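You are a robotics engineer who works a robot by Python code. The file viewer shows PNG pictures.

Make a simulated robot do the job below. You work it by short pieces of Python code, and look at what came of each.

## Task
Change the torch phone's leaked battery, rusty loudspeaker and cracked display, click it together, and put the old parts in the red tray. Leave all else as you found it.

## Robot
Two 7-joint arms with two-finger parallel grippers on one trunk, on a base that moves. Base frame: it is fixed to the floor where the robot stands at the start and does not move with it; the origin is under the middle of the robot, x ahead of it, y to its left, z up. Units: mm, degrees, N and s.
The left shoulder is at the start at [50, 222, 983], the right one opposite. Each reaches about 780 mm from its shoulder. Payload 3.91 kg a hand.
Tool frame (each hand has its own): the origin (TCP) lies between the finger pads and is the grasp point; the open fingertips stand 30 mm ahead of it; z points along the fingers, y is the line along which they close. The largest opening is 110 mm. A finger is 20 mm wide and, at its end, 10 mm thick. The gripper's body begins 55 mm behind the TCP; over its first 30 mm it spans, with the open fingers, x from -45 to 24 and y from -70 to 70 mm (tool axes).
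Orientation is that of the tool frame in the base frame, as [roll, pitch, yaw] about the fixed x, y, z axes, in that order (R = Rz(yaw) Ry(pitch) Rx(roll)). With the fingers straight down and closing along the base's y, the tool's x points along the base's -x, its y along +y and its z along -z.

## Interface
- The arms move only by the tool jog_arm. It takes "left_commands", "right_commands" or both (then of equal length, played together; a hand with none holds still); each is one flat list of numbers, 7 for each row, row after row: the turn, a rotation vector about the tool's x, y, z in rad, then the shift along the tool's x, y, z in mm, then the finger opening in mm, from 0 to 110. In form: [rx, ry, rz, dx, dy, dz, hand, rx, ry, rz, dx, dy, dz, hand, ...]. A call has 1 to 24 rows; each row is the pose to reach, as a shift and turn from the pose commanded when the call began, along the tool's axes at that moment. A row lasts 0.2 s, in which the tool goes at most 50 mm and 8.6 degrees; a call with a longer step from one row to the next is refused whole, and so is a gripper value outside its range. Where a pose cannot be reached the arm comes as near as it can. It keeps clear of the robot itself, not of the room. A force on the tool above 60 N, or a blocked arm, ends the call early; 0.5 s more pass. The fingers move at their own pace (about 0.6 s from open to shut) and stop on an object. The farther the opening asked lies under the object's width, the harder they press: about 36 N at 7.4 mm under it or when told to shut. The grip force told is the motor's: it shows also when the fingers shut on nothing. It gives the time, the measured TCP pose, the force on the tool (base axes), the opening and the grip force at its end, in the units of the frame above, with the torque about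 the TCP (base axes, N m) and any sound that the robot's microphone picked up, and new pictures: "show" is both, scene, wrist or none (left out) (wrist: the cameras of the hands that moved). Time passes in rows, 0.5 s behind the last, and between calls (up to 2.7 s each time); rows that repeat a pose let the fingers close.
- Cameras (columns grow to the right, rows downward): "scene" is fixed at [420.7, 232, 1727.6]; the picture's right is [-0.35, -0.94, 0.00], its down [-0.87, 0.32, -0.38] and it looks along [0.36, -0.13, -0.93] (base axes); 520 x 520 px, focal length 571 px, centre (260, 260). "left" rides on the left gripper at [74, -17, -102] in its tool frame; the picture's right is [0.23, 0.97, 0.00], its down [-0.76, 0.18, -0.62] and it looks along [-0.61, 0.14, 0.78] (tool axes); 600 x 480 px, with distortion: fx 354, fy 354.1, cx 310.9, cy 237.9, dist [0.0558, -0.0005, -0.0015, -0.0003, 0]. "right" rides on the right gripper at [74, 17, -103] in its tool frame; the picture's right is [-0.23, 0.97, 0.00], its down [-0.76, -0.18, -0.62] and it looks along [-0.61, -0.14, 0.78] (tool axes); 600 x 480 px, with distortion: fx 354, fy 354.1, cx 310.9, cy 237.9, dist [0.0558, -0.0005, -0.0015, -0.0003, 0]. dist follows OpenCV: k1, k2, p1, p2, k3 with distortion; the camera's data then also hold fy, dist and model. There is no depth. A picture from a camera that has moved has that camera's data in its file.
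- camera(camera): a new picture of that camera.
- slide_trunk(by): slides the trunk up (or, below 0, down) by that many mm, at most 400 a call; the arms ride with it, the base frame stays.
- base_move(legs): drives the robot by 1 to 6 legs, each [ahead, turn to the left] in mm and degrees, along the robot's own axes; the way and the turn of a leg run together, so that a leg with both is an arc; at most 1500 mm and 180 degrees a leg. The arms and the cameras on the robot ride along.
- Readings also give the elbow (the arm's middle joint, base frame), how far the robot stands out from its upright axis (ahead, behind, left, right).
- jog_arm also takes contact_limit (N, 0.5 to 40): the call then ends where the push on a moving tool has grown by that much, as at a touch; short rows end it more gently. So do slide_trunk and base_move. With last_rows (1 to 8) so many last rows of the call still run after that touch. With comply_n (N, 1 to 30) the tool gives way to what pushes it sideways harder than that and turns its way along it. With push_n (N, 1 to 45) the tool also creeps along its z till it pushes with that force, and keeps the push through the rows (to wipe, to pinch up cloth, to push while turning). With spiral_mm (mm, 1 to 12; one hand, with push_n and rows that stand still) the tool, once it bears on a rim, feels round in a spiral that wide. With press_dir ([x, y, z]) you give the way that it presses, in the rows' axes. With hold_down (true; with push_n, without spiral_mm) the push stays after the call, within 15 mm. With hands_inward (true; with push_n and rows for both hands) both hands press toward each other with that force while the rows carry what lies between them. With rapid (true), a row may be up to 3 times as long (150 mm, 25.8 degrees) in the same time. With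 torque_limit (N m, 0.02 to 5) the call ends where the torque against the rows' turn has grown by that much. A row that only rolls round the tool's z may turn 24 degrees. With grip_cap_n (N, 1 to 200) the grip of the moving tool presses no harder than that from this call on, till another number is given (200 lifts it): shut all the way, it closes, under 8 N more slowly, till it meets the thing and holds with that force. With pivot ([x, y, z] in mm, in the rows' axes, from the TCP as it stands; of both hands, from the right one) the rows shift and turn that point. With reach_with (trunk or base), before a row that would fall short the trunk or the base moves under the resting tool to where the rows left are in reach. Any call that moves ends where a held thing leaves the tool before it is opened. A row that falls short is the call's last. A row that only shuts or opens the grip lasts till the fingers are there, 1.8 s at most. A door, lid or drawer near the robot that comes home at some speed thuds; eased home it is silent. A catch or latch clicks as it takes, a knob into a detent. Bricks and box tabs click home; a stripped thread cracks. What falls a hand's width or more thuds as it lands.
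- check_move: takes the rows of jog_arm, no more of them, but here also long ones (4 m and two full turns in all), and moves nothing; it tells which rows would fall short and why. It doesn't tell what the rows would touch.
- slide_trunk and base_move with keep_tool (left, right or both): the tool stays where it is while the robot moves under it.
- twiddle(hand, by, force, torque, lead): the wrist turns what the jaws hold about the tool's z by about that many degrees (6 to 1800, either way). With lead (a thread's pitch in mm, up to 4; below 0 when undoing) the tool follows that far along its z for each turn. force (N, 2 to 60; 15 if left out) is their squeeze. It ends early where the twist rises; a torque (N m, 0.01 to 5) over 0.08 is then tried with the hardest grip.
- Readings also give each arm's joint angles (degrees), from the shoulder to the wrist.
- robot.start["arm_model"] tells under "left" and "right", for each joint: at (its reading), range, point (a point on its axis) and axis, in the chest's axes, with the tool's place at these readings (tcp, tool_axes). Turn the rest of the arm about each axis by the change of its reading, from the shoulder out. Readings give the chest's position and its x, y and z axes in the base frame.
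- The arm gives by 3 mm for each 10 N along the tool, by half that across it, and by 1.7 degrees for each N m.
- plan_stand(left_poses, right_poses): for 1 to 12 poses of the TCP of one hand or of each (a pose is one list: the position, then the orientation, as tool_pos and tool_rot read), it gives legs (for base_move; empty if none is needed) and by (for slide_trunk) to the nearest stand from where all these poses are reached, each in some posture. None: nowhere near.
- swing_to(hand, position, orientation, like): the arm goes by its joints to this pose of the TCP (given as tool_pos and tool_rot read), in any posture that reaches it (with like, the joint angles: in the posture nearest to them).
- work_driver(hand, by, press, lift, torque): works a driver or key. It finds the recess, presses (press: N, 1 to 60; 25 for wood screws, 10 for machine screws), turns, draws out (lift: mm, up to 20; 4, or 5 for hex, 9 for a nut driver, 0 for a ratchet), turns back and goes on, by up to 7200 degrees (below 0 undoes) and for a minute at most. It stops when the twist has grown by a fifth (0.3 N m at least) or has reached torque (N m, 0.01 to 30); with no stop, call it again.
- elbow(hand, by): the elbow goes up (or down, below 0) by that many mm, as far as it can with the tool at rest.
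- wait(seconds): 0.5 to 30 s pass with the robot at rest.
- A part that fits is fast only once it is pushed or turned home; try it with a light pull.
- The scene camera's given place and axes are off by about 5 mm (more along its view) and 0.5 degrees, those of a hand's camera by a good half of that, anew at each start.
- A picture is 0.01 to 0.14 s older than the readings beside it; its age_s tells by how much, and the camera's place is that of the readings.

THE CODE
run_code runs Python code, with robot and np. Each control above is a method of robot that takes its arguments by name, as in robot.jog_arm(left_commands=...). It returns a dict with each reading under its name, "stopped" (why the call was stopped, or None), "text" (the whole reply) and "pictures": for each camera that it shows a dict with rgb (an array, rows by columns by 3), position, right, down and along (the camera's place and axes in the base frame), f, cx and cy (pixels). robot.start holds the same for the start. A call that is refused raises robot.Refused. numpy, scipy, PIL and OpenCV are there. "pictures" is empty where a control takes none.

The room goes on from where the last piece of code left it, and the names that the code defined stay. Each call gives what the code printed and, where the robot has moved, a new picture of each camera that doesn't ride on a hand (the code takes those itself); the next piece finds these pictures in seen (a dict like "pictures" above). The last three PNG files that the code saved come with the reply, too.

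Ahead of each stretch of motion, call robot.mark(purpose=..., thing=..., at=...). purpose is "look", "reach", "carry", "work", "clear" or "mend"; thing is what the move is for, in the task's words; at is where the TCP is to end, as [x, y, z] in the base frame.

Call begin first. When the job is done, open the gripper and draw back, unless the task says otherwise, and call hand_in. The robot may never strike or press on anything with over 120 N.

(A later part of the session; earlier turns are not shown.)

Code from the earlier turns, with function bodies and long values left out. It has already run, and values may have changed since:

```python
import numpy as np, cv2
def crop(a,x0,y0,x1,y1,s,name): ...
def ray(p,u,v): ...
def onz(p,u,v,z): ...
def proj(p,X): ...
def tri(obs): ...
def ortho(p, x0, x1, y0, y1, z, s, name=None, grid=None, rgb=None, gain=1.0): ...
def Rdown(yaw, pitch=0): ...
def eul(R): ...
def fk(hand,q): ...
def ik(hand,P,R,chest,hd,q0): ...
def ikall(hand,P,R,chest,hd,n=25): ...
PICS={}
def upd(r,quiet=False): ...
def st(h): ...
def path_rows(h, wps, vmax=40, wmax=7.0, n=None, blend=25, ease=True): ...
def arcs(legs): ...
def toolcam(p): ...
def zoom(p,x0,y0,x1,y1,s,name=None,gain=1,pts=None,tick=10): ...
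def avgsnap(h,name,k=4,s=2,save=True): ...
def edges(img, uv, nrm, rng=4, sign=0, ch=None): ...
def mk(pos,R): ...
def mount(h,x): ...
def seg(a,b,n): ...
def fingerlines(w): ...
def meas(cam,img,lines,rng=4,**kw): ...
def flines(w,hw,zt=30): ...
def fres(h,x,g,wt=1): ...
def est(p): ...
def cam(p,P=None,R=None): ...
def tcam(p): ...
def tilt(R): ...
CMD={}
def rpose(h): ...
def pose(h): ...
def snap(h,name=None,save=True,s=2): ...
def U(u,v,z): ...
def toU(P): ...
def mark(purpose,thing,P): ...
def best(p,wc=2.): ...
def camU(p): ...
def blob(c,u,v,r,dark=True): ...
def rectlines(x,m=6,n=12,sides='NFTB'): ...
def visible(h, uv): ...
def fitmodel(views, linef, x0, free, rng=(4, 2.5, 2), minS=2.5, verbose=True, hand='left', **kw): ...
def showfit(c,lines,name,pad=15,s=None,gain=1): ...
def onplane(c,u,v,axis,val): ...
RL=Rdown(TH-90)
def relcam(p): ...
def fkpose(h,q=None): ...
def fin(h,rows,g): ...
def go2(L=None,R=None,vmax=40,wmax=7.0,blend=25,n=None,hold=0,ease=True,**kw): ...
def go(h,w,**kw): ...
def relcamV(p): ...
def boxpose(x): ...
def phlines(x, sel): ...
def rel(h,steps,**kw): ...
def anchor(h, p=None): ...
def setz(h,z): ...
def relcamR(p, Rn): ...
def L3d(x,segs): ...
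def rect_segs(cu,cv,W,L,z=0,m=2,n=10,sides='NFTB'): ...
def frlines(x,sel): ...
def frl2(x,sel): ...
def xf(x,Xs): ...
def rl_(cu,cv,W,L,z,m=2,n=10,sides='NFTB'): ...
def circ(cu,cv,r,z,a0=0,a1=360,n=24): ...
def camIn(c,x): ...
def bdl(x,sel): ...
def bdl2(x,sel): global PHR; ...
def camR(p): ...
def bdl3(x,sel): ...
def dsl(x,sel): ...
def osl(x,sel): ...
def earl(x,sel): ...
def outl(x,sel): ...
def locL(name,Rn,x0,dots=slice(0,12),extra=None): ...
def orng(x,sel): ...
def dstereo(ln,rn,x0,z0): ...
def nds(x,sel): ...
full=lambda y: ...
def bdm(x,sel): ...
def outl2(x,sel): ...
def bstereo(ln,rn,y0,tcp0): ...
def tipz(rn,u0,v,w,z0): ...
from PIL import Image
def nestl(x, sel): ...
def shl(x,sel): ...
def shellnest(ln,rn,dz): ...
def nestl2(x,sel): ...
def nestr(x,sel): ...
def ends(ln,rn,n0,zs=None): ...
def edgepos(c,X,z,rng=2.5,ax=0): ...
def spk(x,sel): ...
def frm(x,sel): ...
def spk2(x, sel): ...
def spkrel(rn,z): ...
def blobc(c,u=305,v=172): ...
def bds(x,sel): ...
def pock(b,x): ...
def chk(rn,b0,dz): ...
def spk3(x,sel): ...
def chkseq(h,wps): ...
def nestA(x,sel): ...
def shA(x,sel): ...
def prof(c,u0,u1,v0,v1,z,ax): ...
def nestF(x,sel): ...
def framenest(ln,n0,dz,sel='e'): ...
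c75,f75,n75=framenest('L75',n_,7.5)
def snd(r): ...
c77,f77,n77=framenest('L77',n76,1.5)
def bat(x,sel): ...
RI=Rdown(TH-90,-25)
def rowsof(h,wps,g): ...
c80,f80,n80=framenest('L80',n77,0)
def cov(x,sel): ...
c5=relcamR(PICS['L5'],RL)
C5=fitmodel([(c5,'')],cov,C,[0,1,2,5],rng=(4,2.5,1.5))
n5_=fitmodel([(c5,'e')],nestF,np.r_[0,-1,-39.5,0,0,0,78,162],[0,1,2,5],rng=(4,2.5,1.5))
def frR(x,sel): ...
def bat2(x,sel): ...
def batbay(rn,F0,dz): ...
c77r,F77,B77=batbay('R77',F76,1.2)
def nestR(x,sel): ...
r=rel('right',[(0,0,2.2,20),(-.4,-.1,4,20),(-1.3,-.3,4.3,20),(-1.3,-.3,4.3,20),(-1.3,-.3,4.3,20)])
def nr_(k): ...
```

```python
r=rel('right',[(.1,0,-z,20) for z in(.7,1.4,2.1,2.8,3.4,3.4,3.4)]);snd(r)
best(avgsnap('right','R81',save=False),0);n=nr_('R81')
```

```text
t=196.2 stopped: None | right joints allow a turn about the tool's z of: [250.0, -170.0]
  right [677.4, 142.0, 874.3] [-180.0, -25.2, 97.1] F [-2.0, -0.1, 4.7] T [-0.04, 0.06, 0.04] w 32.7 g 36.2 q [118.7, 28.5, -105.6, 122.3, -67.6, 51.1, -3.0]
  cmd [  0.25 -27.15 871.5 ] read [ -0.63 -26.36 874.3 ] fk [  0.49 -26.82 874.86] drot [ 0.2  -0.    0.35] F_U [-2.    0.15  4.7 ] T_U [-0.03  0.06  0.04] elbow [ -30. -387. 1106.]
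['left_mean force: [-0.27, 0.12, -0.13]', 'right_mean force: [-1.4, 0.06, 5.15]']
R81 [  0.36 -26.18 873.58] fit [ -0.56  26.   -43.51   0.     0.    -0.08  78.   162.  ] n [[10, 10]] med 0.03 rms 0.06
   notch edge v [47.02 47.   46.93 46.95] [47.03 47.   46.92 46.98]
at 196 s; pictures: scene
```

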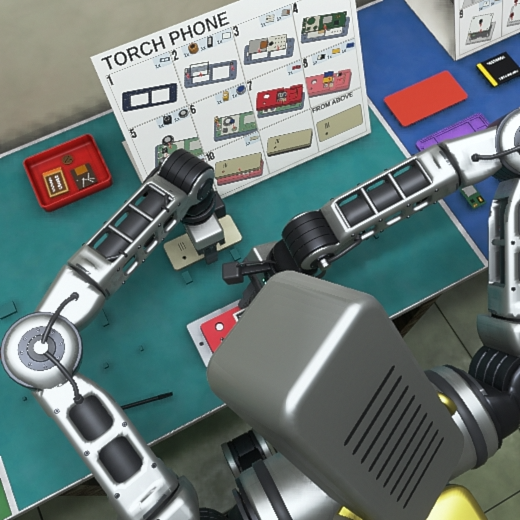

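```python
mark('clear','new battery',U(.25,-27,900))
r=rel('right',[(0,0,1.0,20),(0,0,1.3,40),(0,0,1.3,42),(0,-.5,4,44),(0,-3,13,48),(0,-8,26,54),(0,-12,34,56)]);snd(r)
best(avgsnap('right','R82'),1)
mark('reach','back cover',U(161.1,-4.7,854.3))
r=rel('left',[(-.5,0,-.4,59),(-.5,0,-.4,38)],grip_cap_n=200)
best(avgsnap('left','L83',save=False),1)
c83=relcamR(PICS['L83'],RL);C83=fitmodel([(c83,'')],cov,C5,[0,1,2,5],rng=(3,1.5));C83b=fitmodel([(c83,'')],cov,C83,[0,1,2,3,4,5],rng=(1.5,))
c82r=relcamR(PICS['R82'],RI)
def nestR2(x,sel):
    W,L=x[6:8];return xf(x[:6],[seg([-W/2,21,0],[-W/2,60,0],10),seg([W/2,21,0],[W/2,55,0],10),circ(0,-72.1,3.4,.3,0,330,12),seg([-25,-L/2,0],[15,-L/2,0],10)])
n82=fitmodel([(c82r,'')],nestR2,np.r_[-.5,40.5,-76.5,0,0,0,78,162.2],[0,1,2,5],rng=(6,3,1.5))
F=F77.copy();F[:3]=n82[:3]+[.8,.5,17.3]
F82=fitmodel([(c82r,'')],frR,F,[0,1,2,5],rng=(4,2,1.5));print('frame in nest',F82[:6]-n82[:6])
showfit(c82r,nestR2(n82,'')+frR(F82,''),'a.png')
```

```text
t=198.6 stopped: None | right joints allow a turn about the tool's z of: [240.0, -170.0]
  right [680.3, 132.7, 907.6] [-180.0, -25.3, 97.1] F [0.0, -0.7, -0.1] T [-0.02, -0.03, 0.03] w 55.7 g 0.1 q [121.8, 31.4, -102.7, 121.5, -61.6, 55.3, -6.4]
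  cmd [  0.25 -39.15 905.5 ] read [  1.08 -35.95 907.6 ] fk [  1.2  -37.54 907.7 ] drot [ 0.3  -0.    0.35] F_U [-0.09 -0.69 -0.1 ] T_U [-0.02 -0.03  0.03] elbow [ -42. -398. 1116.]
[]
t=199.4 stopped: None | left joints allow a turn about the tool's z of: [140.0, -220.0]
  left [833.0, 184.2, 855.2] [179.9, 0.2, 97.0] F [-0.6, -0.5, -0.1] T [0.01, 0.01, -0.03] w 52.6 g 35.5 q [107.0, 15.9, -102.4, 81.5, 107.3, -85.0, -26.9]
  cmd [161.1  -4.7 854.3] read [159.03  -3.99 855.2 ] fk [159.09  -4.92 856.1 ] drot [-0.2 -0.1 -0.2] F_U [-0.66 -0.42 -0.1 ] T_U [ 0.01  0.01 -0.03] elbow [  12.  245. 1062.]
fit [ -0.1   -0.72 -23.4    0.     0.     0.1   53.2  123.85 -12.27  39.15   3.18] n [[12, 12, 6, 6, 10, 12]] med 0.05 rms 0.08
fit [ -0.11  -0.72 -23.39   0.03  -0.06   0.1   53.2  123.85 -12.27  39.15   3.18] n [[12, 12, 6, 6, 10, 12]] med 0.05 rms 0.07
fit [ -1.4   37.61 -76.39   0.     0.    -0.03  78.   162.2 ] n [[10, 8, 12, 10]] med 0.06 rms 0.11
fit [ -0.15  38.06 -57.24   0.     0.     0.    50.2  120.4  -12.27  39.09   3.16   8.37  34.15   7.1    0.95  16.6 ] n [[14, 11, 5, 9, 8, 8, 4]] med 0.16 rms 0.46
frame in nest [ 1.25  0.45 19.16  0.    0.    0.03]
at 199 s; pictures: scene, R82.png, a.png
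```

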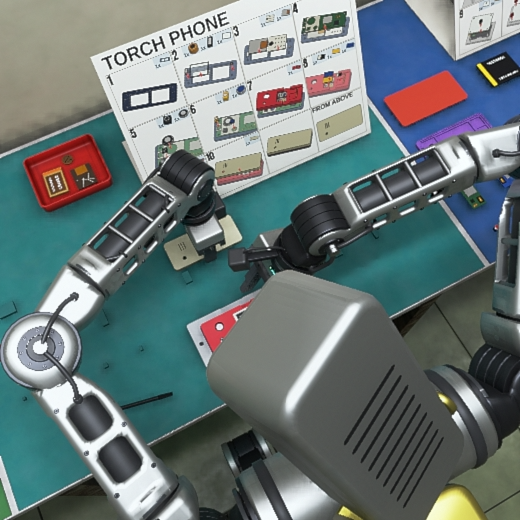

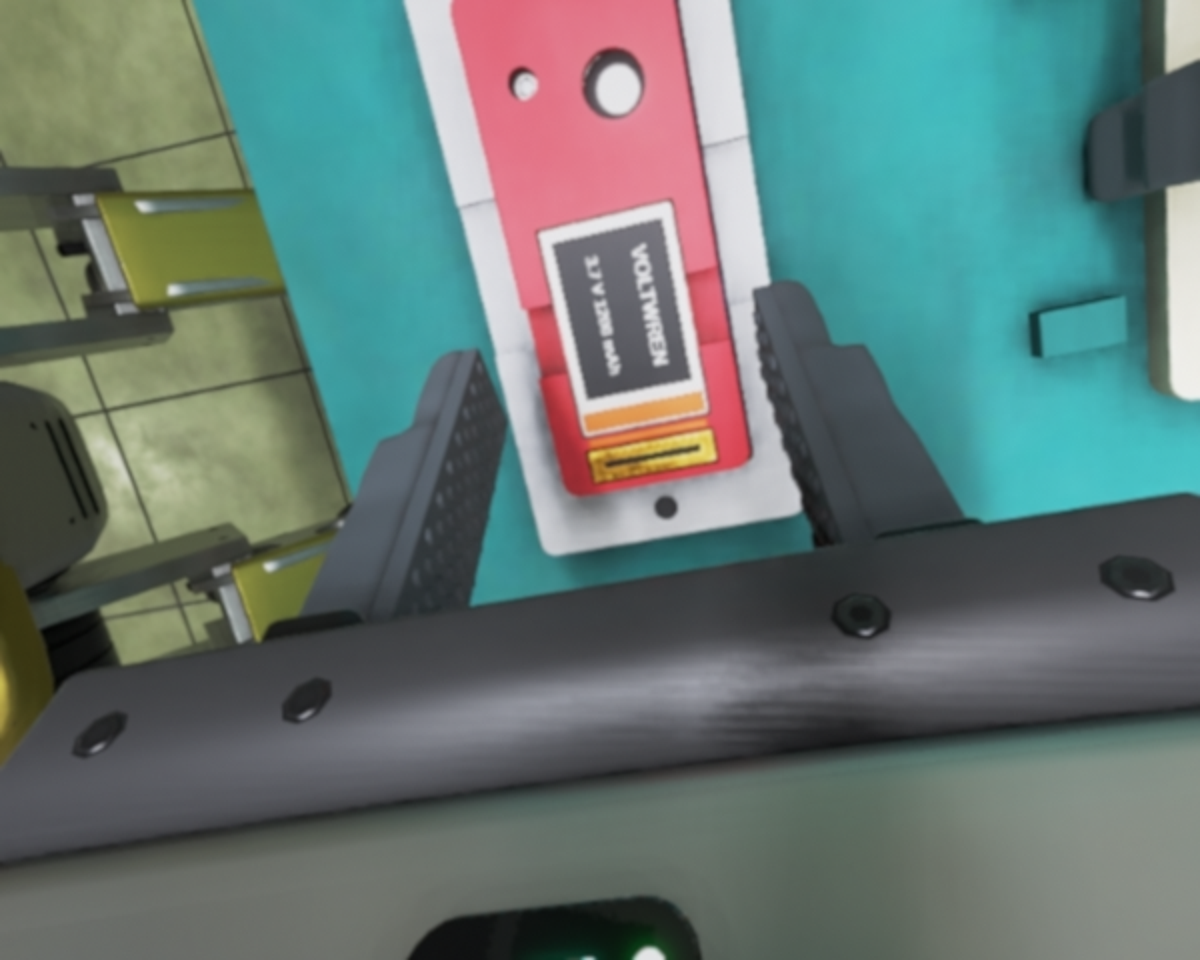

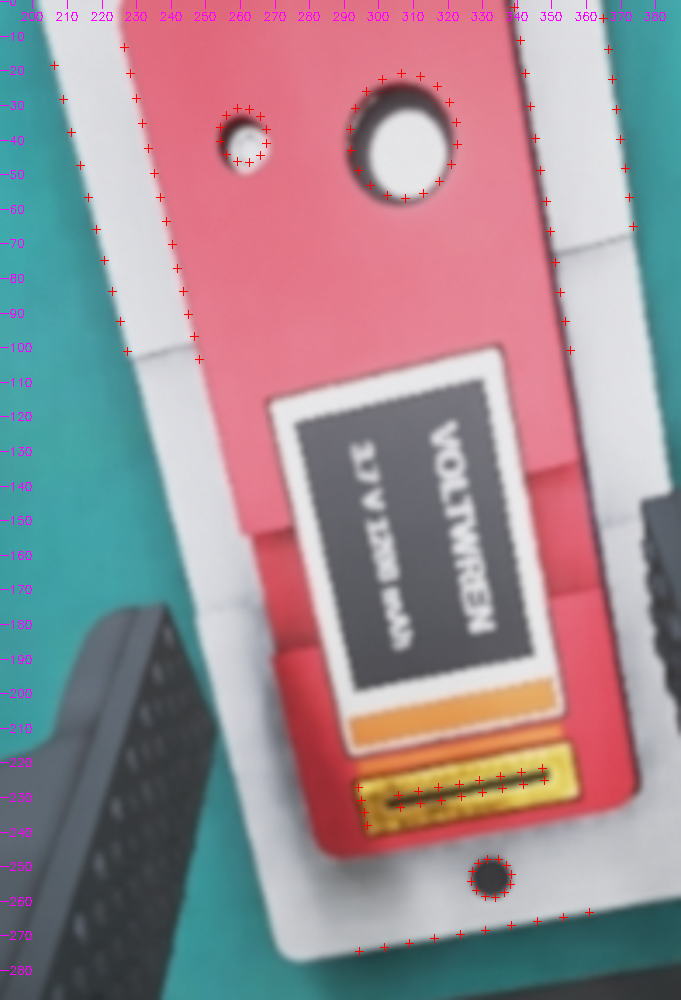

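```python
Pl=toU(CMD['left'][0]);Pr=toU(CMD['right'][0])
mark('carry','back cover onto the phone (left hand); the right draws clear',U(0.3,1.2,882.5))
Lw=[(U(Pl[0],Pl[1],900),RL,38),(U(0.8,1.2,903),RL,38),(U(0.8,1.2,882.5),RL,38)]
Rw=[(U(0,-250,955),RI,56)]
r=go2(L=Lw,R=Rw,vmax=26,blend=16)
best(avgsnap('left','L84'),1)
CHd=C83.copy()
def covnest(ln,n0,dz,sel='e'):
    c=relcamR(PICS[ln],RL);n0=n0.copy();n0[2]+=dz
    f=fitmodel([(c,'')],cov,CHd,[0,1,2,5],rng=(1.5,1.2))
    n=fitmodel([(c,sel)],nestF,n0,[0,1,2,5],rng=(6,2.5,1.5))
    Rn,tn=boxpose(n);print('cover in nest',Rn.inv().apply(CHd[:3]-tn),'yaw',CHd[5]-n[5],'lens',np.round(blob(PICS[ln],303,82,6),2))
    b=zoom(c,220,0,470,310,3.3,pts=np.vstack([proj(c,X) for X in nestF(n,sel)]));Image.fromarray(b).save('a.png');return c,n
c84,n84=covnest('L84',np.r_[0,-1.7,-53,0,0,0.15,78,162],0)
```

```text
t=202.1 stopped: None | left joints allow a turn about the tool's z of: [180.0, -210.0] ; right joints allow a turn about the tool's z of: [220.0, -140.0]
  left [675.4, 170.9, 882.6] [-180.0, 0.2, 97.0] F [0.0, 0.3, -0.4] T [-0.04, -0.01, 0.02] w 52.6 g 36.0 q [116.4, 25.0, -97.7, 118.2, 112.9, -82.1, 0.2]
  cmd [  0.8   1.2 882.5] read [  1.01   2.57 882.6 ] fk [  0.18   1.64 884.16] drot [-0.2  0.  -0.2] F_U [ 0.04  0.3  -0.4 ] T_U [-0.04 -0.    0.02] elbow [ -15.  291. 1104.]
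  right [706.3, -76.0, 953.8] [179.9, -25.3, 97.1] F [-0.2, -0.4, 0.4] T [0.0, 0.03, -0.05] w 55.7 g 0.1 q [125.9, 72.1, -98.9, 123.3, -51.7, 84.4, -35.5]
  cmd [   0. -250.  955.] read [   0.72 -246.26  953.8 ] fk [   0.2  -248.07  955.21] drot [ 0.3  -0.09 -0.14] F_U [-0.25 -0.37  0.4 ] T_U [ 0.    0.03 -0.05] elbow [-180. -539. 1049.]
fit [  0.12  -0.62 -23.39   0.     0.     0.39  53.2  123.85 -12.27  39.15   3.18] n [[12, 10, 2, 6, 10, 12]] med 0.19 rms 0.41
fit [  0.09  -2.49 -52.58   0.     0.     0.15  78.   162.  ] n [[10, 12, 10, 7]] med 0.04 rms 0.06
cover in nest [-0.19  1.77 29.18] yaw -0.05659777015087954 lens [299.21  83.01]
at 202 s; pictures: scene, L84.png, a.png
```

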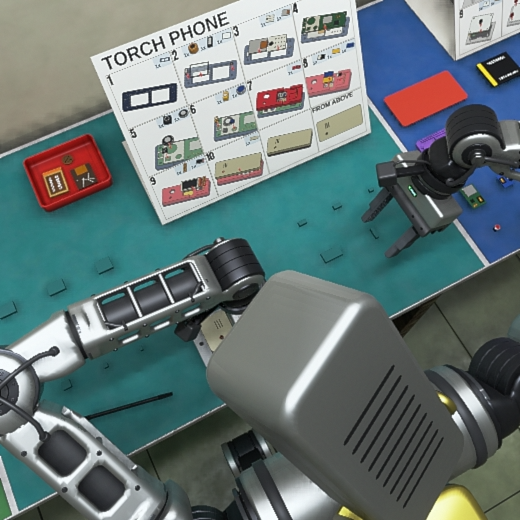

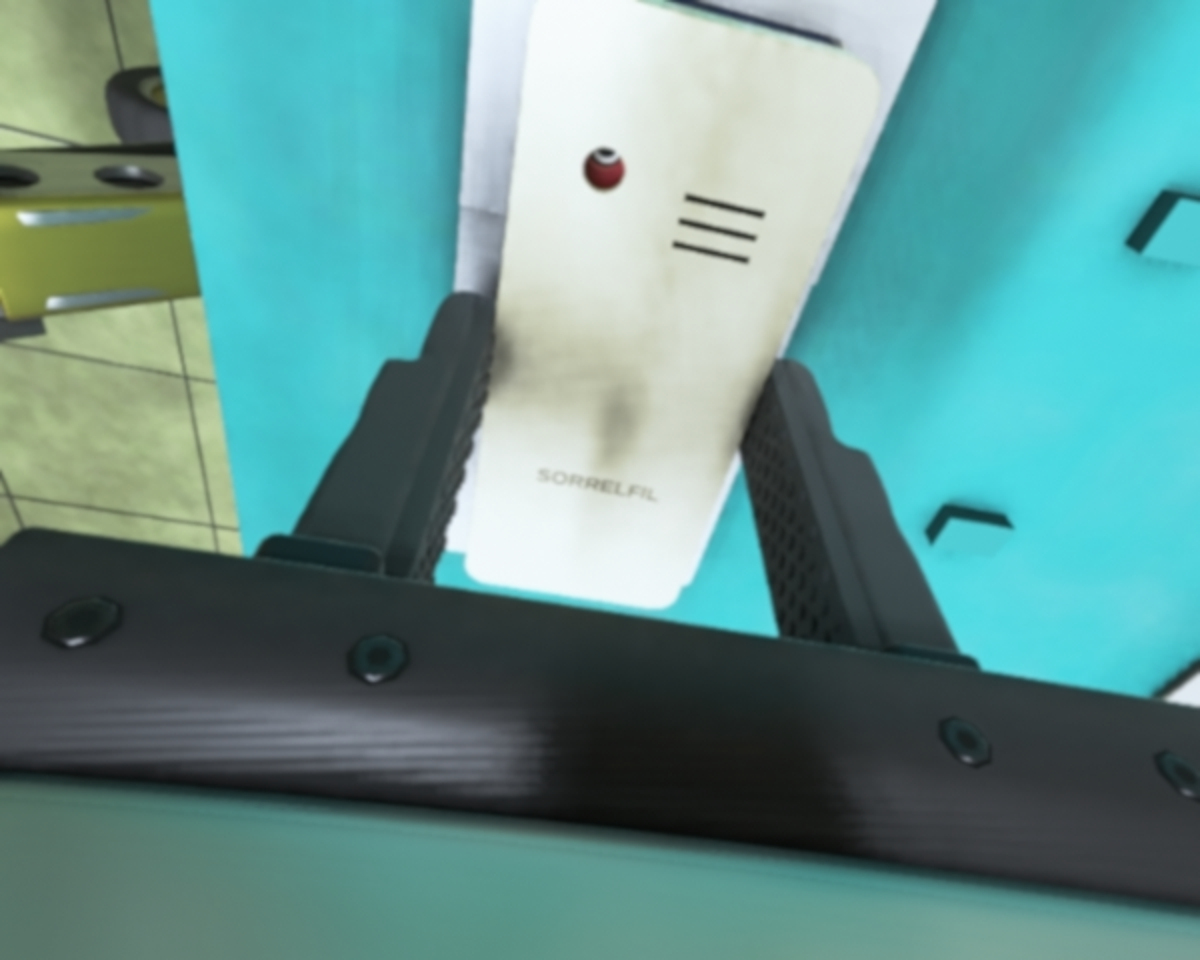

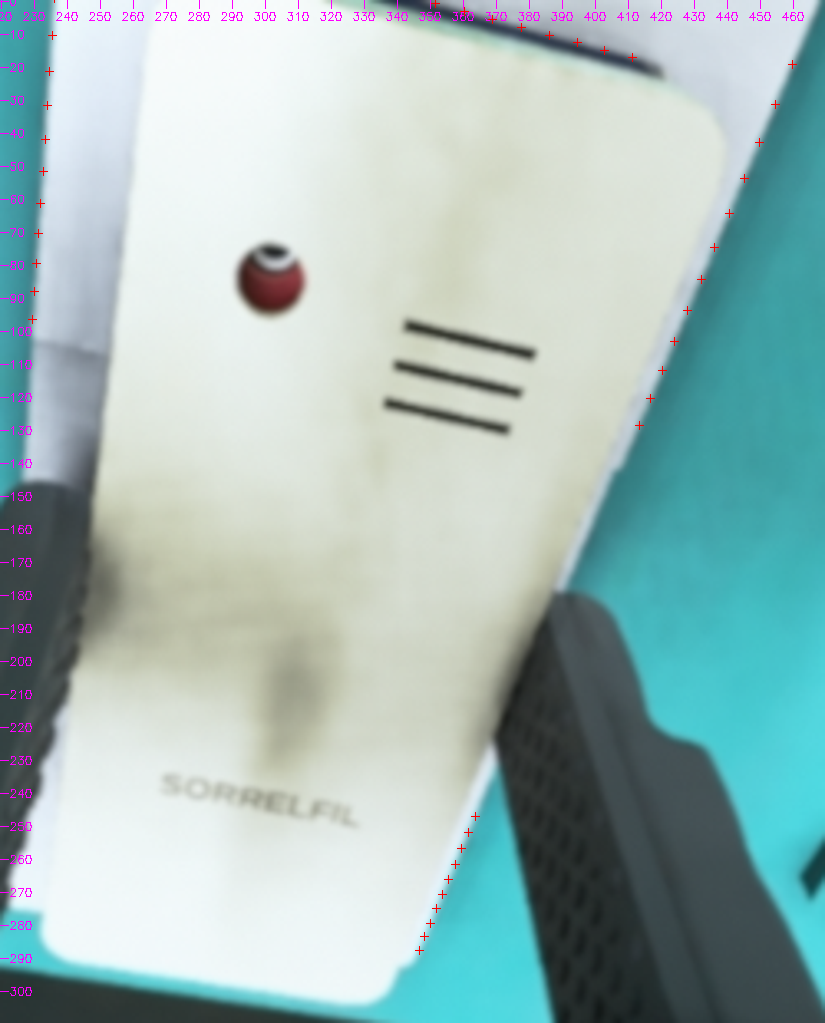

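```python
r=rel('left',[(0,-.4,-1.2,38),(0,-.7,-2.6,38),(0,-.7,-4,38)],contact_limit=3)
best(avgsnap('left','L85',save=False),1)
c85,n85=covnest('L85',n84,4)
```

```text
t=202.9 stopped: None | left joints allow a turn about the tool's z of: [180.0, -210.0]
  left [674.3, 169.8, 879.5] [179.9, 0.2, 97.0] F [-0.1, -0.3, 0.0] T [-0.02, -0.01, 0.01] w 52.6 g 35.8 q [116.1, 24.7, -98.0, 118.5, 112.3, -81.7, 0.6]
  cmd [  0.8   0.5 878.5] read [ -0.22   1.61 879.5 ] fk [ -0.51   0.55 880.4 ] drot [-0.2 -0.1 -0.2] F_U [-0.14 -0.29  0.  ] T_U [-0.02 -0.01  0.01] elbow [ -15.  289. 1101.]
fit [  0.03  -0.75 -23.61   0.     0.     0.29  53.2  123.85 -12.27  39.15   3.18] n [[12, 12, 3, 1, 10, 12]] med 0.22 rms 0.34
fit [  0.64  -3.25 -48.58   0.     0.     0.19  78.   162.  ] n [[11, 12, 10, 8]] med 0.04 rms 0.06
cover in nest [-0.74  2.54 25.18] yaw -0.09614457757001872 lens [300.45  81.29]
at 203 s; pictures: scene, a.png
```

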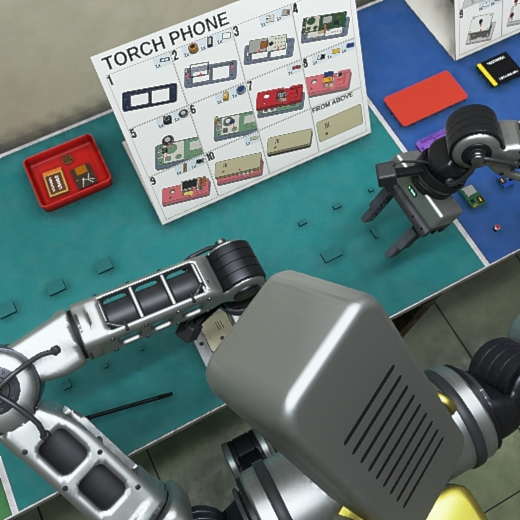

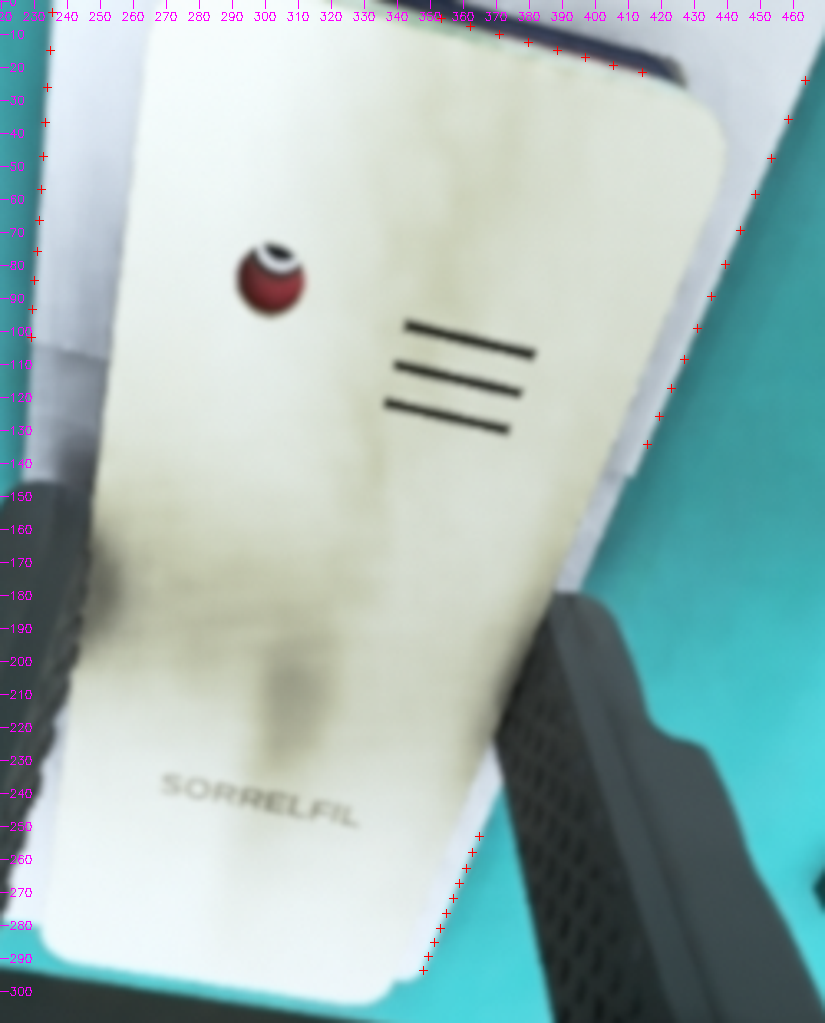

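```python
def vref(ln,n):
    c=relcamR(PICS[ln],RL);cc=camIn(c,n[:6])
    p=prof(cc,8,20,59,68,0,0).mean(1);v=68-(np.arange(len(p))+.5)/10
    hi=np.median(p[:15]);lo=p.min();i=np.argmax(p<(hi+lo)/2);e=v[i]
    q=prof(cc,-37,-31,14,22,0,0).mean(1);w=22-(np.arange(len(q))+.5)/10;g=np.gradient(np.convolve(q,np.ones(5)/5,'same'))[6:-6];k=w[6:-6][np.argmin(g)]
    print(ln,'pocket edge',round(e,2),'notch',round(k,2),'=> nest v',round(n[1]+e-63.15,2),round(n[1]+k,2));return n[1]+e-63.15
for ln,n in(('L5',n5_),('L75',n75),('L77',n77),('L80',n80),('L84',n84),('L85',n85)): vv=vref(ln,n)
print('cover v in nest',CHd[1]-vv)
cc=camIn(c85,CHd[:6]);a=ortho(cc,-40,40,25,72,n85[2]-CHd[2]+1.5,14,None,grid=5,gain=1.2)
cc=camIn(c5,C5[:6]);b=ortho(cc,-40,40,25,72,n5_[2]-C5[2]+1.5,14,None,grid=5,gain=1.2)
Image.fromarray(np.hstack([a,b])).save('a.png')
```

```text
L5 pocket edge 67.95 notch 19.85 => nest v 3.14 18.19
L75 pocket edge 67.95 notch 19.75 => nest v 1.66 16.61
L77 pocket edge 67.95 notch 19.75 => nest v 1.9 16.85
L80 pocket edge 67.95 notch 19.85 => nest v 2.27 17.32
L84 pocket edge 67.95 notch 19.85 => nest v 2.31 17.36
L85 pocket edge 67.95 notch 21.35 => nest v 1.55 18.1
cover v in nest -2.264408481573697
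at 203 s; pictures: a.png
```

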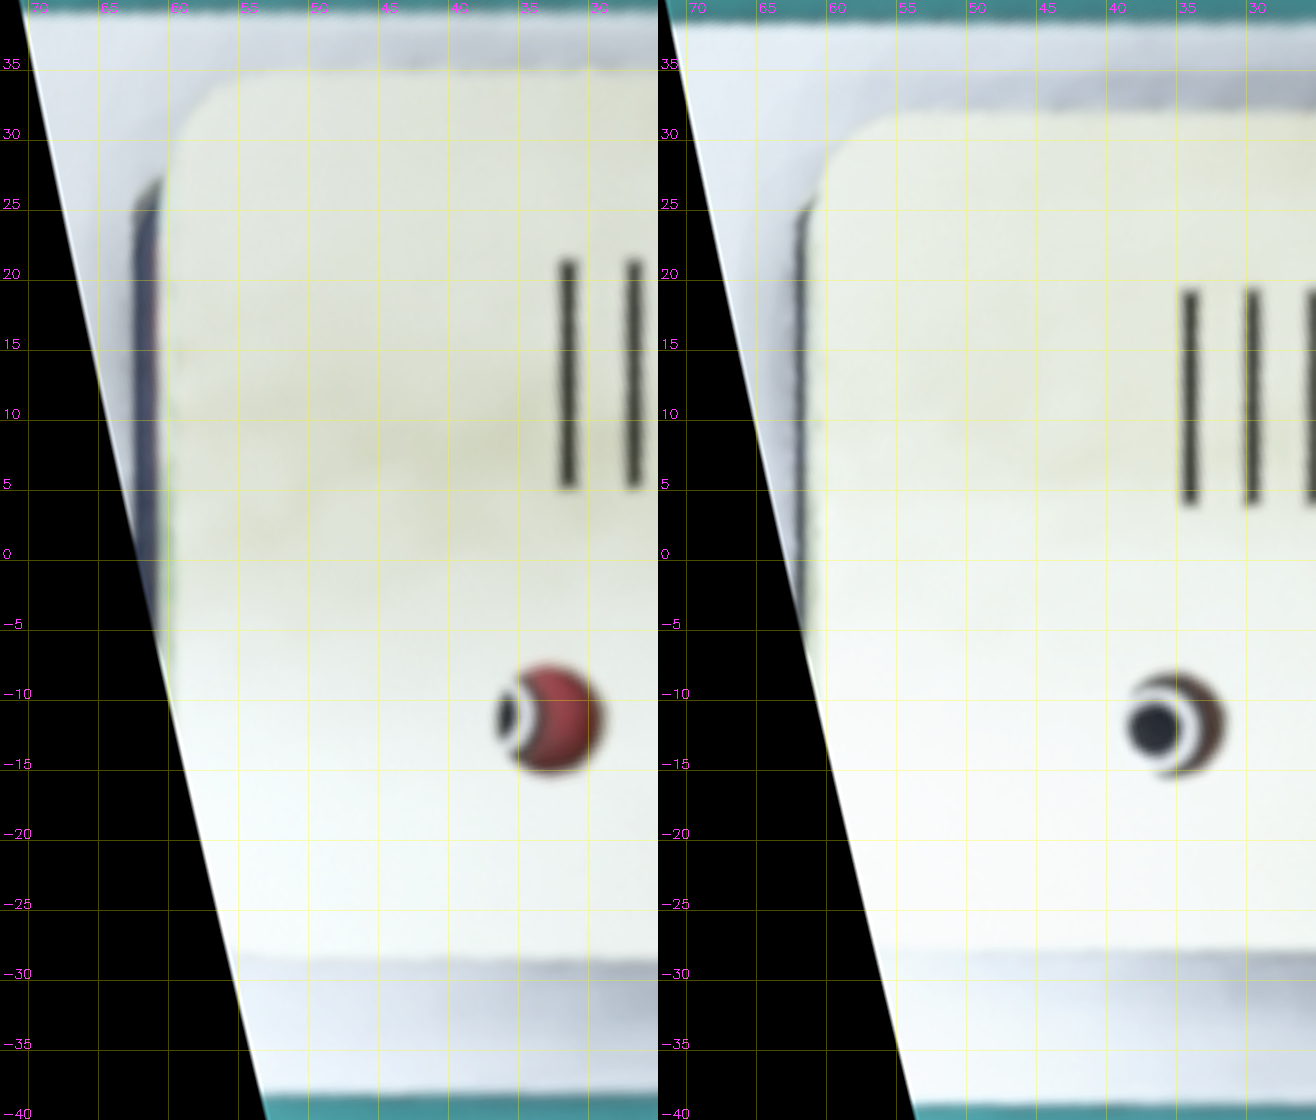

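```python
r=rel('left',[(.5,0,-z,38) for z in(.2,1,1.9,2.8,3.8,4.8,5.8,6.8,7.8,8.6)],contact_limit=3);snd(r)
best(avgsnap('left','L86',save=False),0)
def covnest(ln,n0,dz):
    c=relcamR(PICS[ln],RL);n0=n0.copy();n0[2]+=dz
    n=fitmodel([(c,'')],nestF,n0,[0,2,5],rng=(6,2.5,1.5))
    cc=camIn(c,n[:6]);q=prof(cc,-37,-31,16,24,0,0).mean(1);w=24-(np.arange(len(q))+.5)/10;g=np.gradient(np.convolve(q,np.ones(5)/5,'same'))[6:-6];n[1]+=w[6:-6][np.argmin(g)]-19.83
    Rn,tn=boxpose(n);print('cover in nest',Rn.inv().apply(CHd[:3]-tn),'yaw',CHd[5]-n[5])
    b=zoom(c,220,0,470,310,3.3,pts=np.vstack([proj(c,X) for X in nestF(n,'e')]));Image.fromarray(b).save('a.png');return c,n
n85[1]=-1.75
c86,n86=covnest('L86',n85,toU(PICS['L85']['Pb'])[2]-toU(PICS['L86']['Pb'])[2])
```

```text
t=205.5 stopped: stopped in row 10 (left hand): the force on the tool changed by as much as was asked; the commanded pose now lies on the row's line, as far along as the tool got | left joints allow a turn about the tool's z of: [180.0, -210.0] ; stopped in row 10 (left hand): the force on the tool changed by as much as was asked; the commanded pose now lies on the row's line, as far along as the tool got
  left [674.3, 170.1, 873.5] [179.9, 0.2, 97.0] F [-0.2, 0.3, 0.9] T [-0.01, -0.02, 0.01] w 52.6 g 35.8 q [115.3, 24.6, -98.6, 119.0, 111.3, -81.1, 1.0]
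  cmd [  1.3   0.5 869.9] read [ -0.19   1.91 873.5 ] fk [ -1.39   0.91 872.86] drot [-0.2 -0.1 -0.2] F_U [-0.16  0.32  0.9 ] T_U [-0.01 -0.02  0.01] elbow [ -15.  287. 1100.]
  !! stopped: chain uncertain
[]
fit [  0.9   -1.75 -41.48   0.     0.     0.15  78.   162.  ] n [[10, 12, 10]] med 0.04 rms 0.07
cover in nest [-1.    0.82 18.08] yaw -0.04914941358859577
at 206 s; pictures: scene, a.png
```

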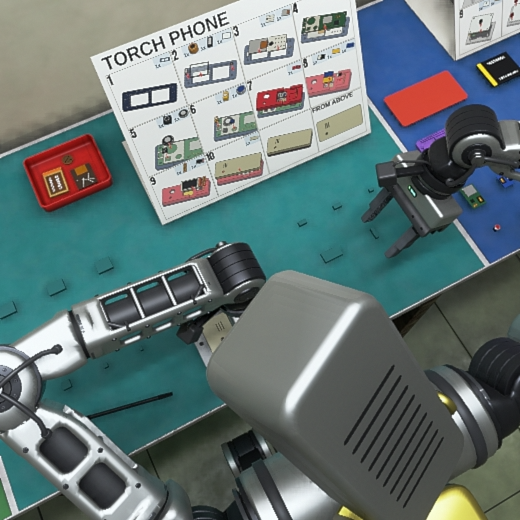

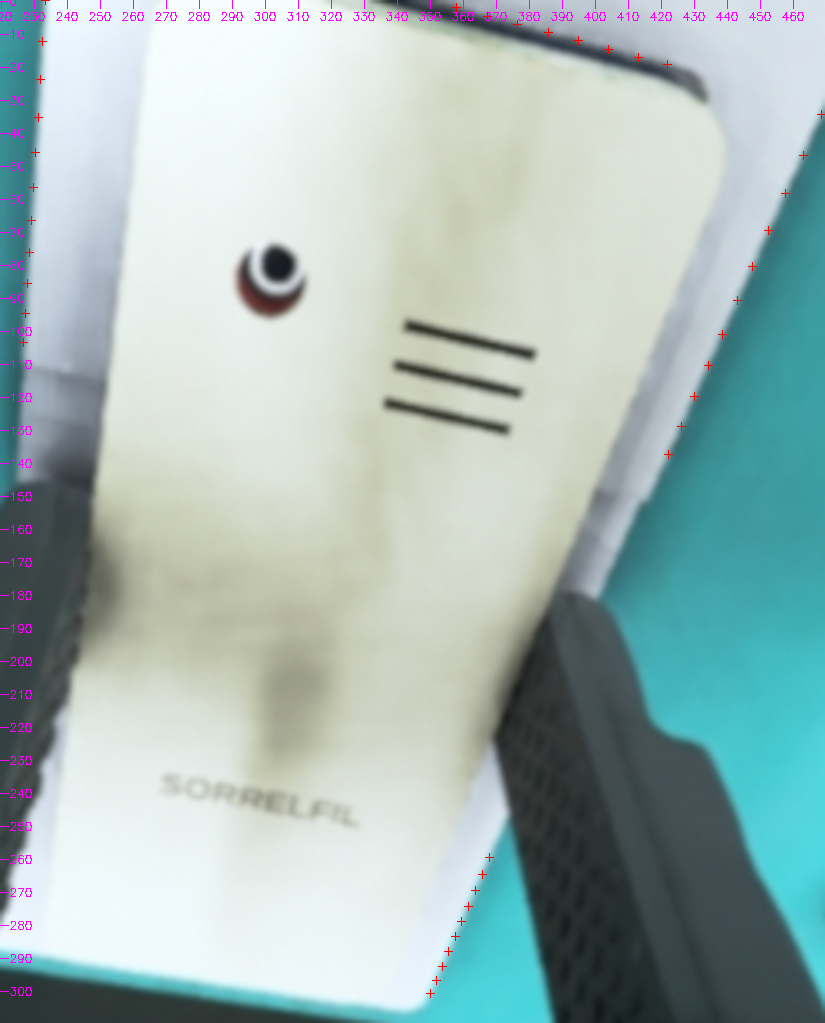

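```python
setz('left',872)
mark('work','click the back cover home',U(1.9,.5,866))
r=rel('left',[(.6,0,-z,38) for z in(.2,1.2,2.4,3.6,4.8,6,7,7,7)]);snd(r)
best(avgsnap('left','L87',save=False),0)
c87,n87=covnest('L87',n86,1.5)
ims=[zoom(PICS[k],270,0,440,150,4,gain=1.0) for k in['L5','L87']]
Image.fromarray(np.hstack(ims)).save('b.png')
```

```text
t=207.4 stopped: None | left joints allow a turn about the tool's z of: [180.0, -210.0] ; heard: snap
  left [673.8, 170.1, 871.3] [179.9, 0.2, 97.0] F [0.1, 2.0, 13.4] T [0.03, 0.14, -0.02] w 52.6 g 35.7 q [115.0, 24.6, -98.6, 118.9, 111.0, -81.0, 1.0]
  cmd [  1.9   0.5 865. ] read [ -0.68   1.97 871.3 ] fk [  0.12   0.46 870.9 ] drot [-0.2 -0.1 -0.2] F_U [ 0.35  1.97 13.4 ] T_U [ 0.05  0.14 -0.02] elbow [ -13.  287. 1097.]
['left_mean force: [-0.47, 1.91, 15.02]', 'right_mean force: [0.04, -0.18, -0.52]', 'heard: snap']
fit [  0.57  -1.53 -40.29   0.     0.     0.12  78.   162.  ] n [[10, 12, 10]] med 0.05 rms 0.06
cover in nest [-0.67  0.9  16.9 ] yaw -0.022391164551116227
at 207 s; pictures: scene, a.png, b.png
```

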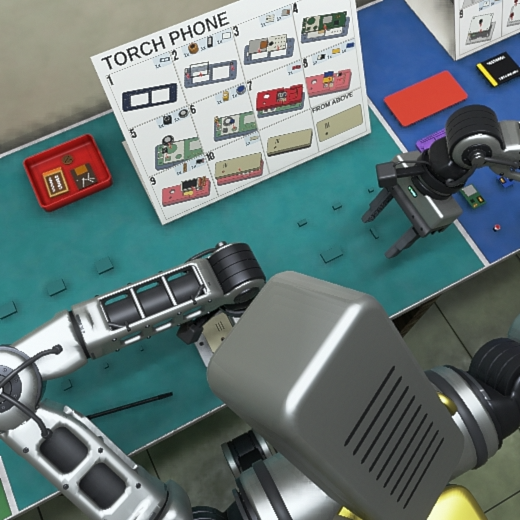

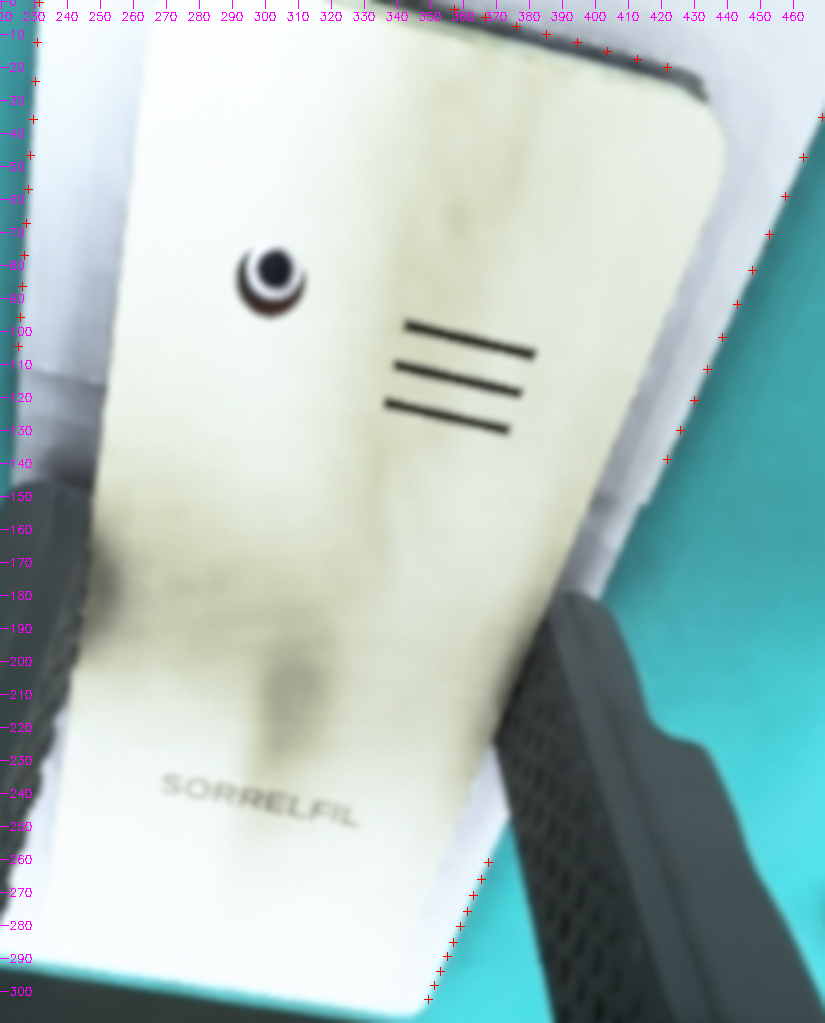

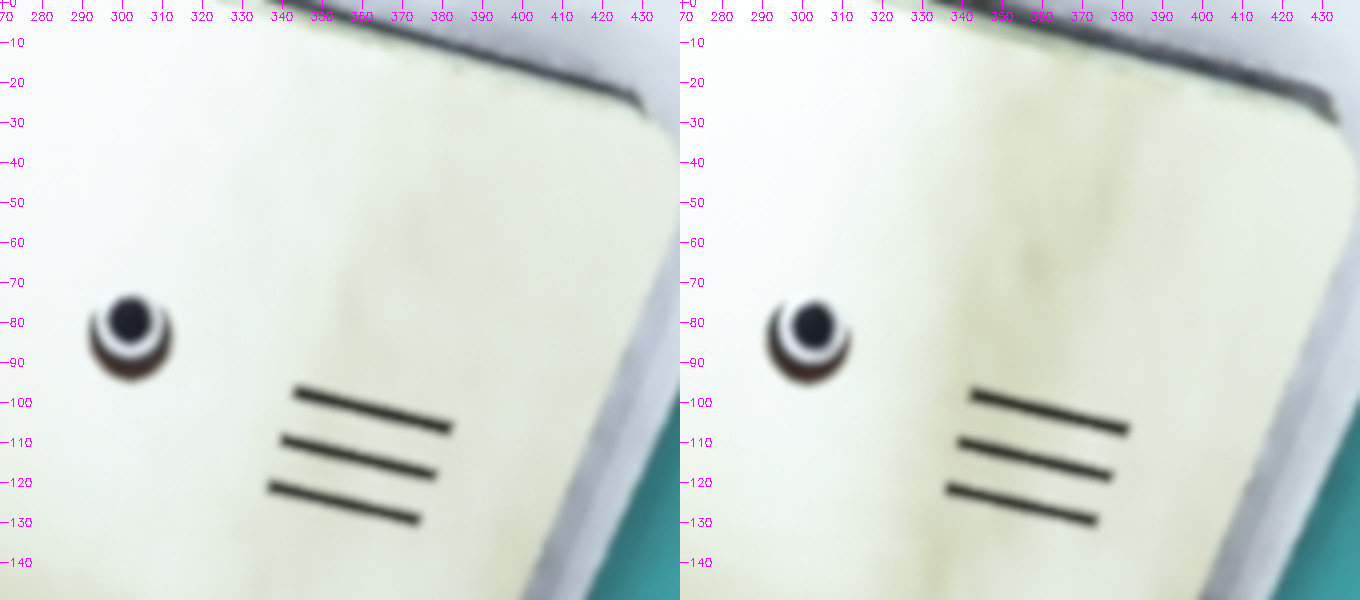

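```python
mark('work','light pull on the back cover',U(1.9,.5,872.2))
r=rel('left',[(0,0,z,38) for z in(3,5.3,6.6,7.2,7.2,7.2)]);snd(r)
best(avgsnap('left','L88',save=False),0)
c88,n88=covnest('L88',n87,-1.5)
for k in('L86','L87','L88'): print(k,np.round(blob(PICS[k],303,81,6),2))
ims=[zoom(PICS[k],280,60,325,105,12,gain=1.0) for k in['L86','L87','L88']]
Image.fromarray(np.hstack(ims)).save('b.png')
```

```text
t=208.7 stopped: None | left joints allow a turn about the tool's z of: [180.0, -210.0]
  left [675.3, 170.3, 873.3] [179.9, 0.2, 97.0] F [0.8, 0.0, -0.7] T [0.02, 0.02, 0.02] w 52.6 g 36.0 q [115.2, 24.7, -98.3, 118.9, 111.2, -81.3, 1.0]
  cmd [  1.9   0.5 872.2] read [  0.83   1.98 873.3 ] fk [ -0.37   2.46 873.54] drot [-0.2 -0.1 -0.2] F_U [ 0.79 -0.1  -0.7 ] T_U [0.02 0.02 0.02] elbow [ -13.  287. 1097.]
['left_mean force: [-0.01, -0.35, -0.67]', 'right_mean force: [-0.38, -0.34, -0.28]']
fit [  0.59  -1.61 -42.24   0.     0.     0.17  78.   162.  ] n [[10, 12, 10]] med 0.04 rms 0.06
cover in nest [-0.69  0.98 18.84] yaw -0.06928181067610066
L86 [303.72  79.97]
L87 [303.03  81.3 ]
L88 [302.93  81.26]
at 209 s; pictures: scene, a.png, b.png
```

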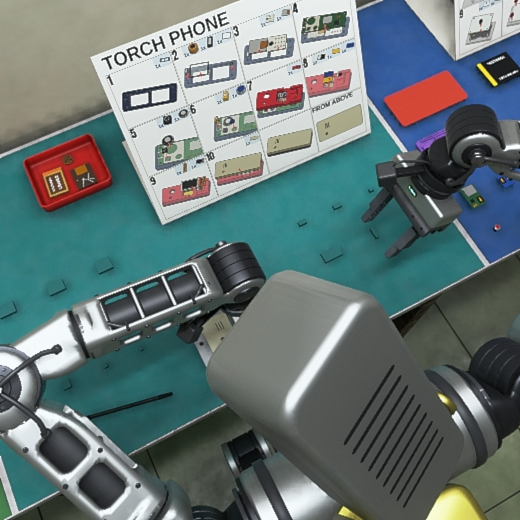

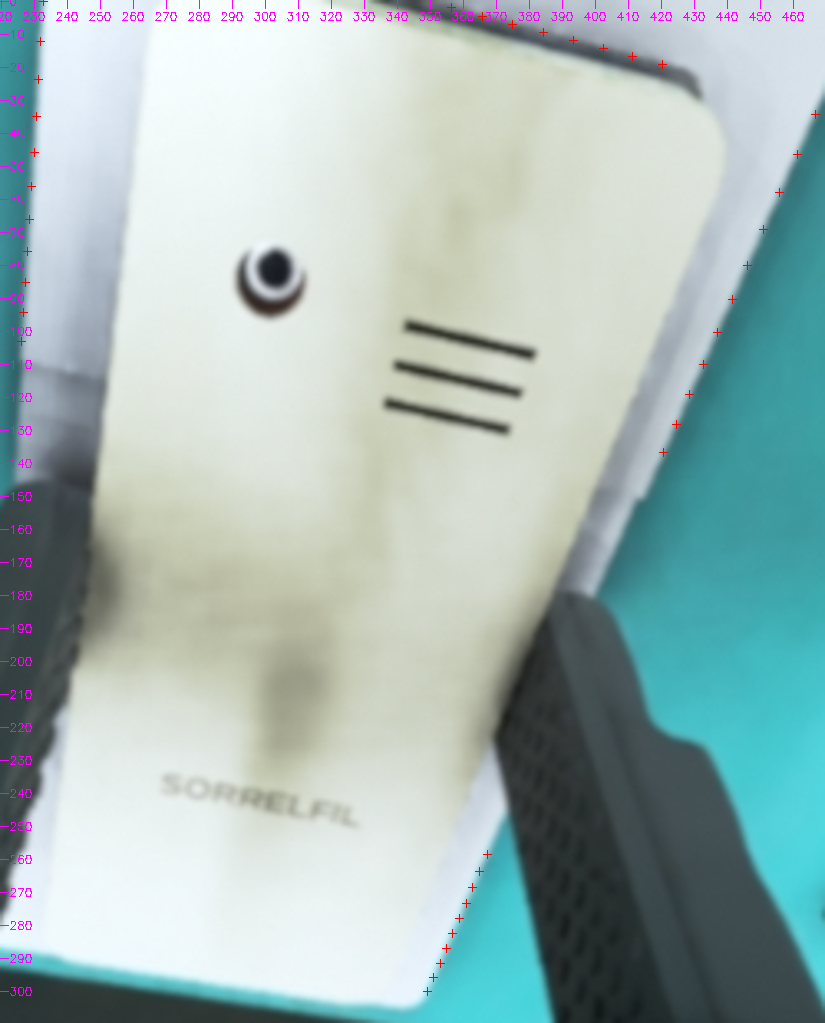

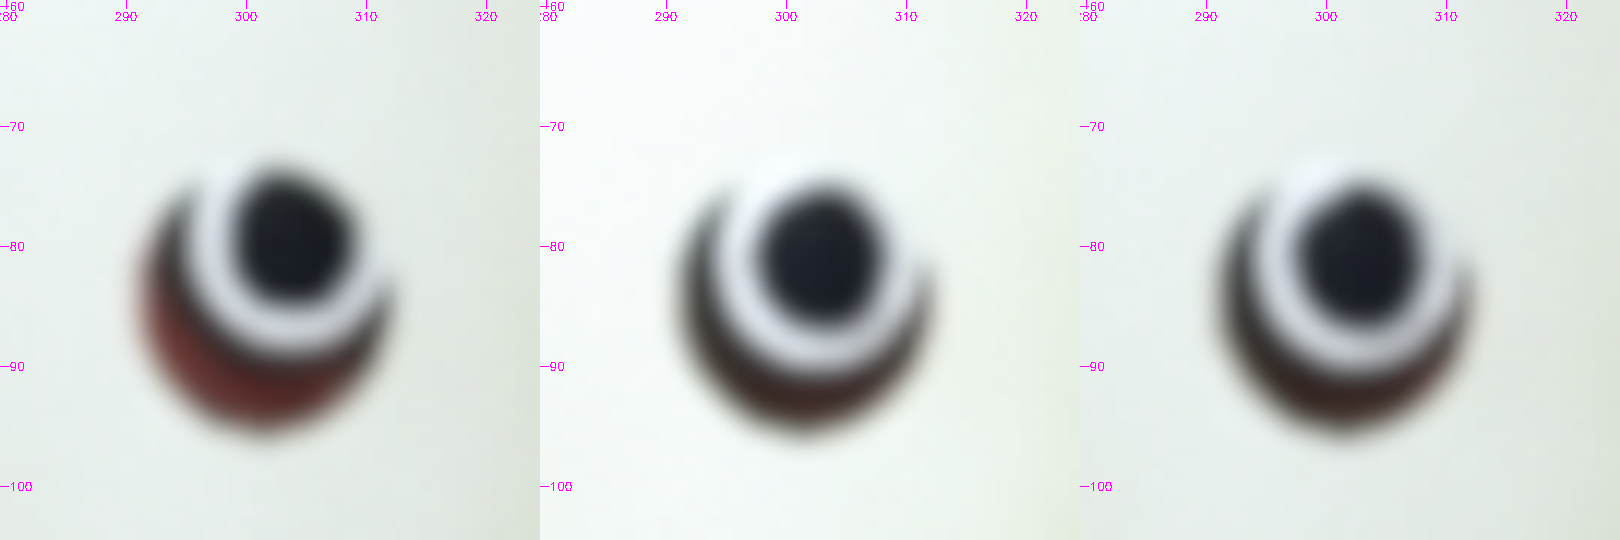

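```python
mark('carry','finished phone down into its nest',U(2.1,.5,869))
r=rel('left',[(.15,0,-z,38) for z in(1,2,2.8,3.2,3.2)]);snd(r)
best(avgsnap('left','L89',save=False),0)
c89,n89=covnest('L89',n87,0)
```

```text
t=209.8 stopped: None | left joints allow a turn about the tool's z of: [180.0, -210.0]
  left [675.4, 169.8, 870.4] [179.9, 0.2, 97.0] F [1.1, 3.9, 6.9] T [0.06, 0.09, 0.03] w 52.6 g 35.5 q [114.9, 24.6, -98.5, 118.8, 110.9, -81.3, 1.1]
  cmd [  2.05   0.5  869.  ] read [  0.87   1.47 870.4 ] fk [  0.13   2.88 871.6 ] drot [-0.2 -0.1 -0.2] F_U [1.58 3.73 6.9 ] T_U [0.07 0.08 0.03] elbow [ -14.  290. 1098.]
[]
fit [ -0.05  -1.61 -40.42   0.     0.     0.15  78.   162.  ] n [[10, 12, 10]] med 0.04 rms 0.07
cover in nest [-0.05  0.87 17.02] yaw -0.05617053679370902
at 210 s; pictures: scene, a.png
```

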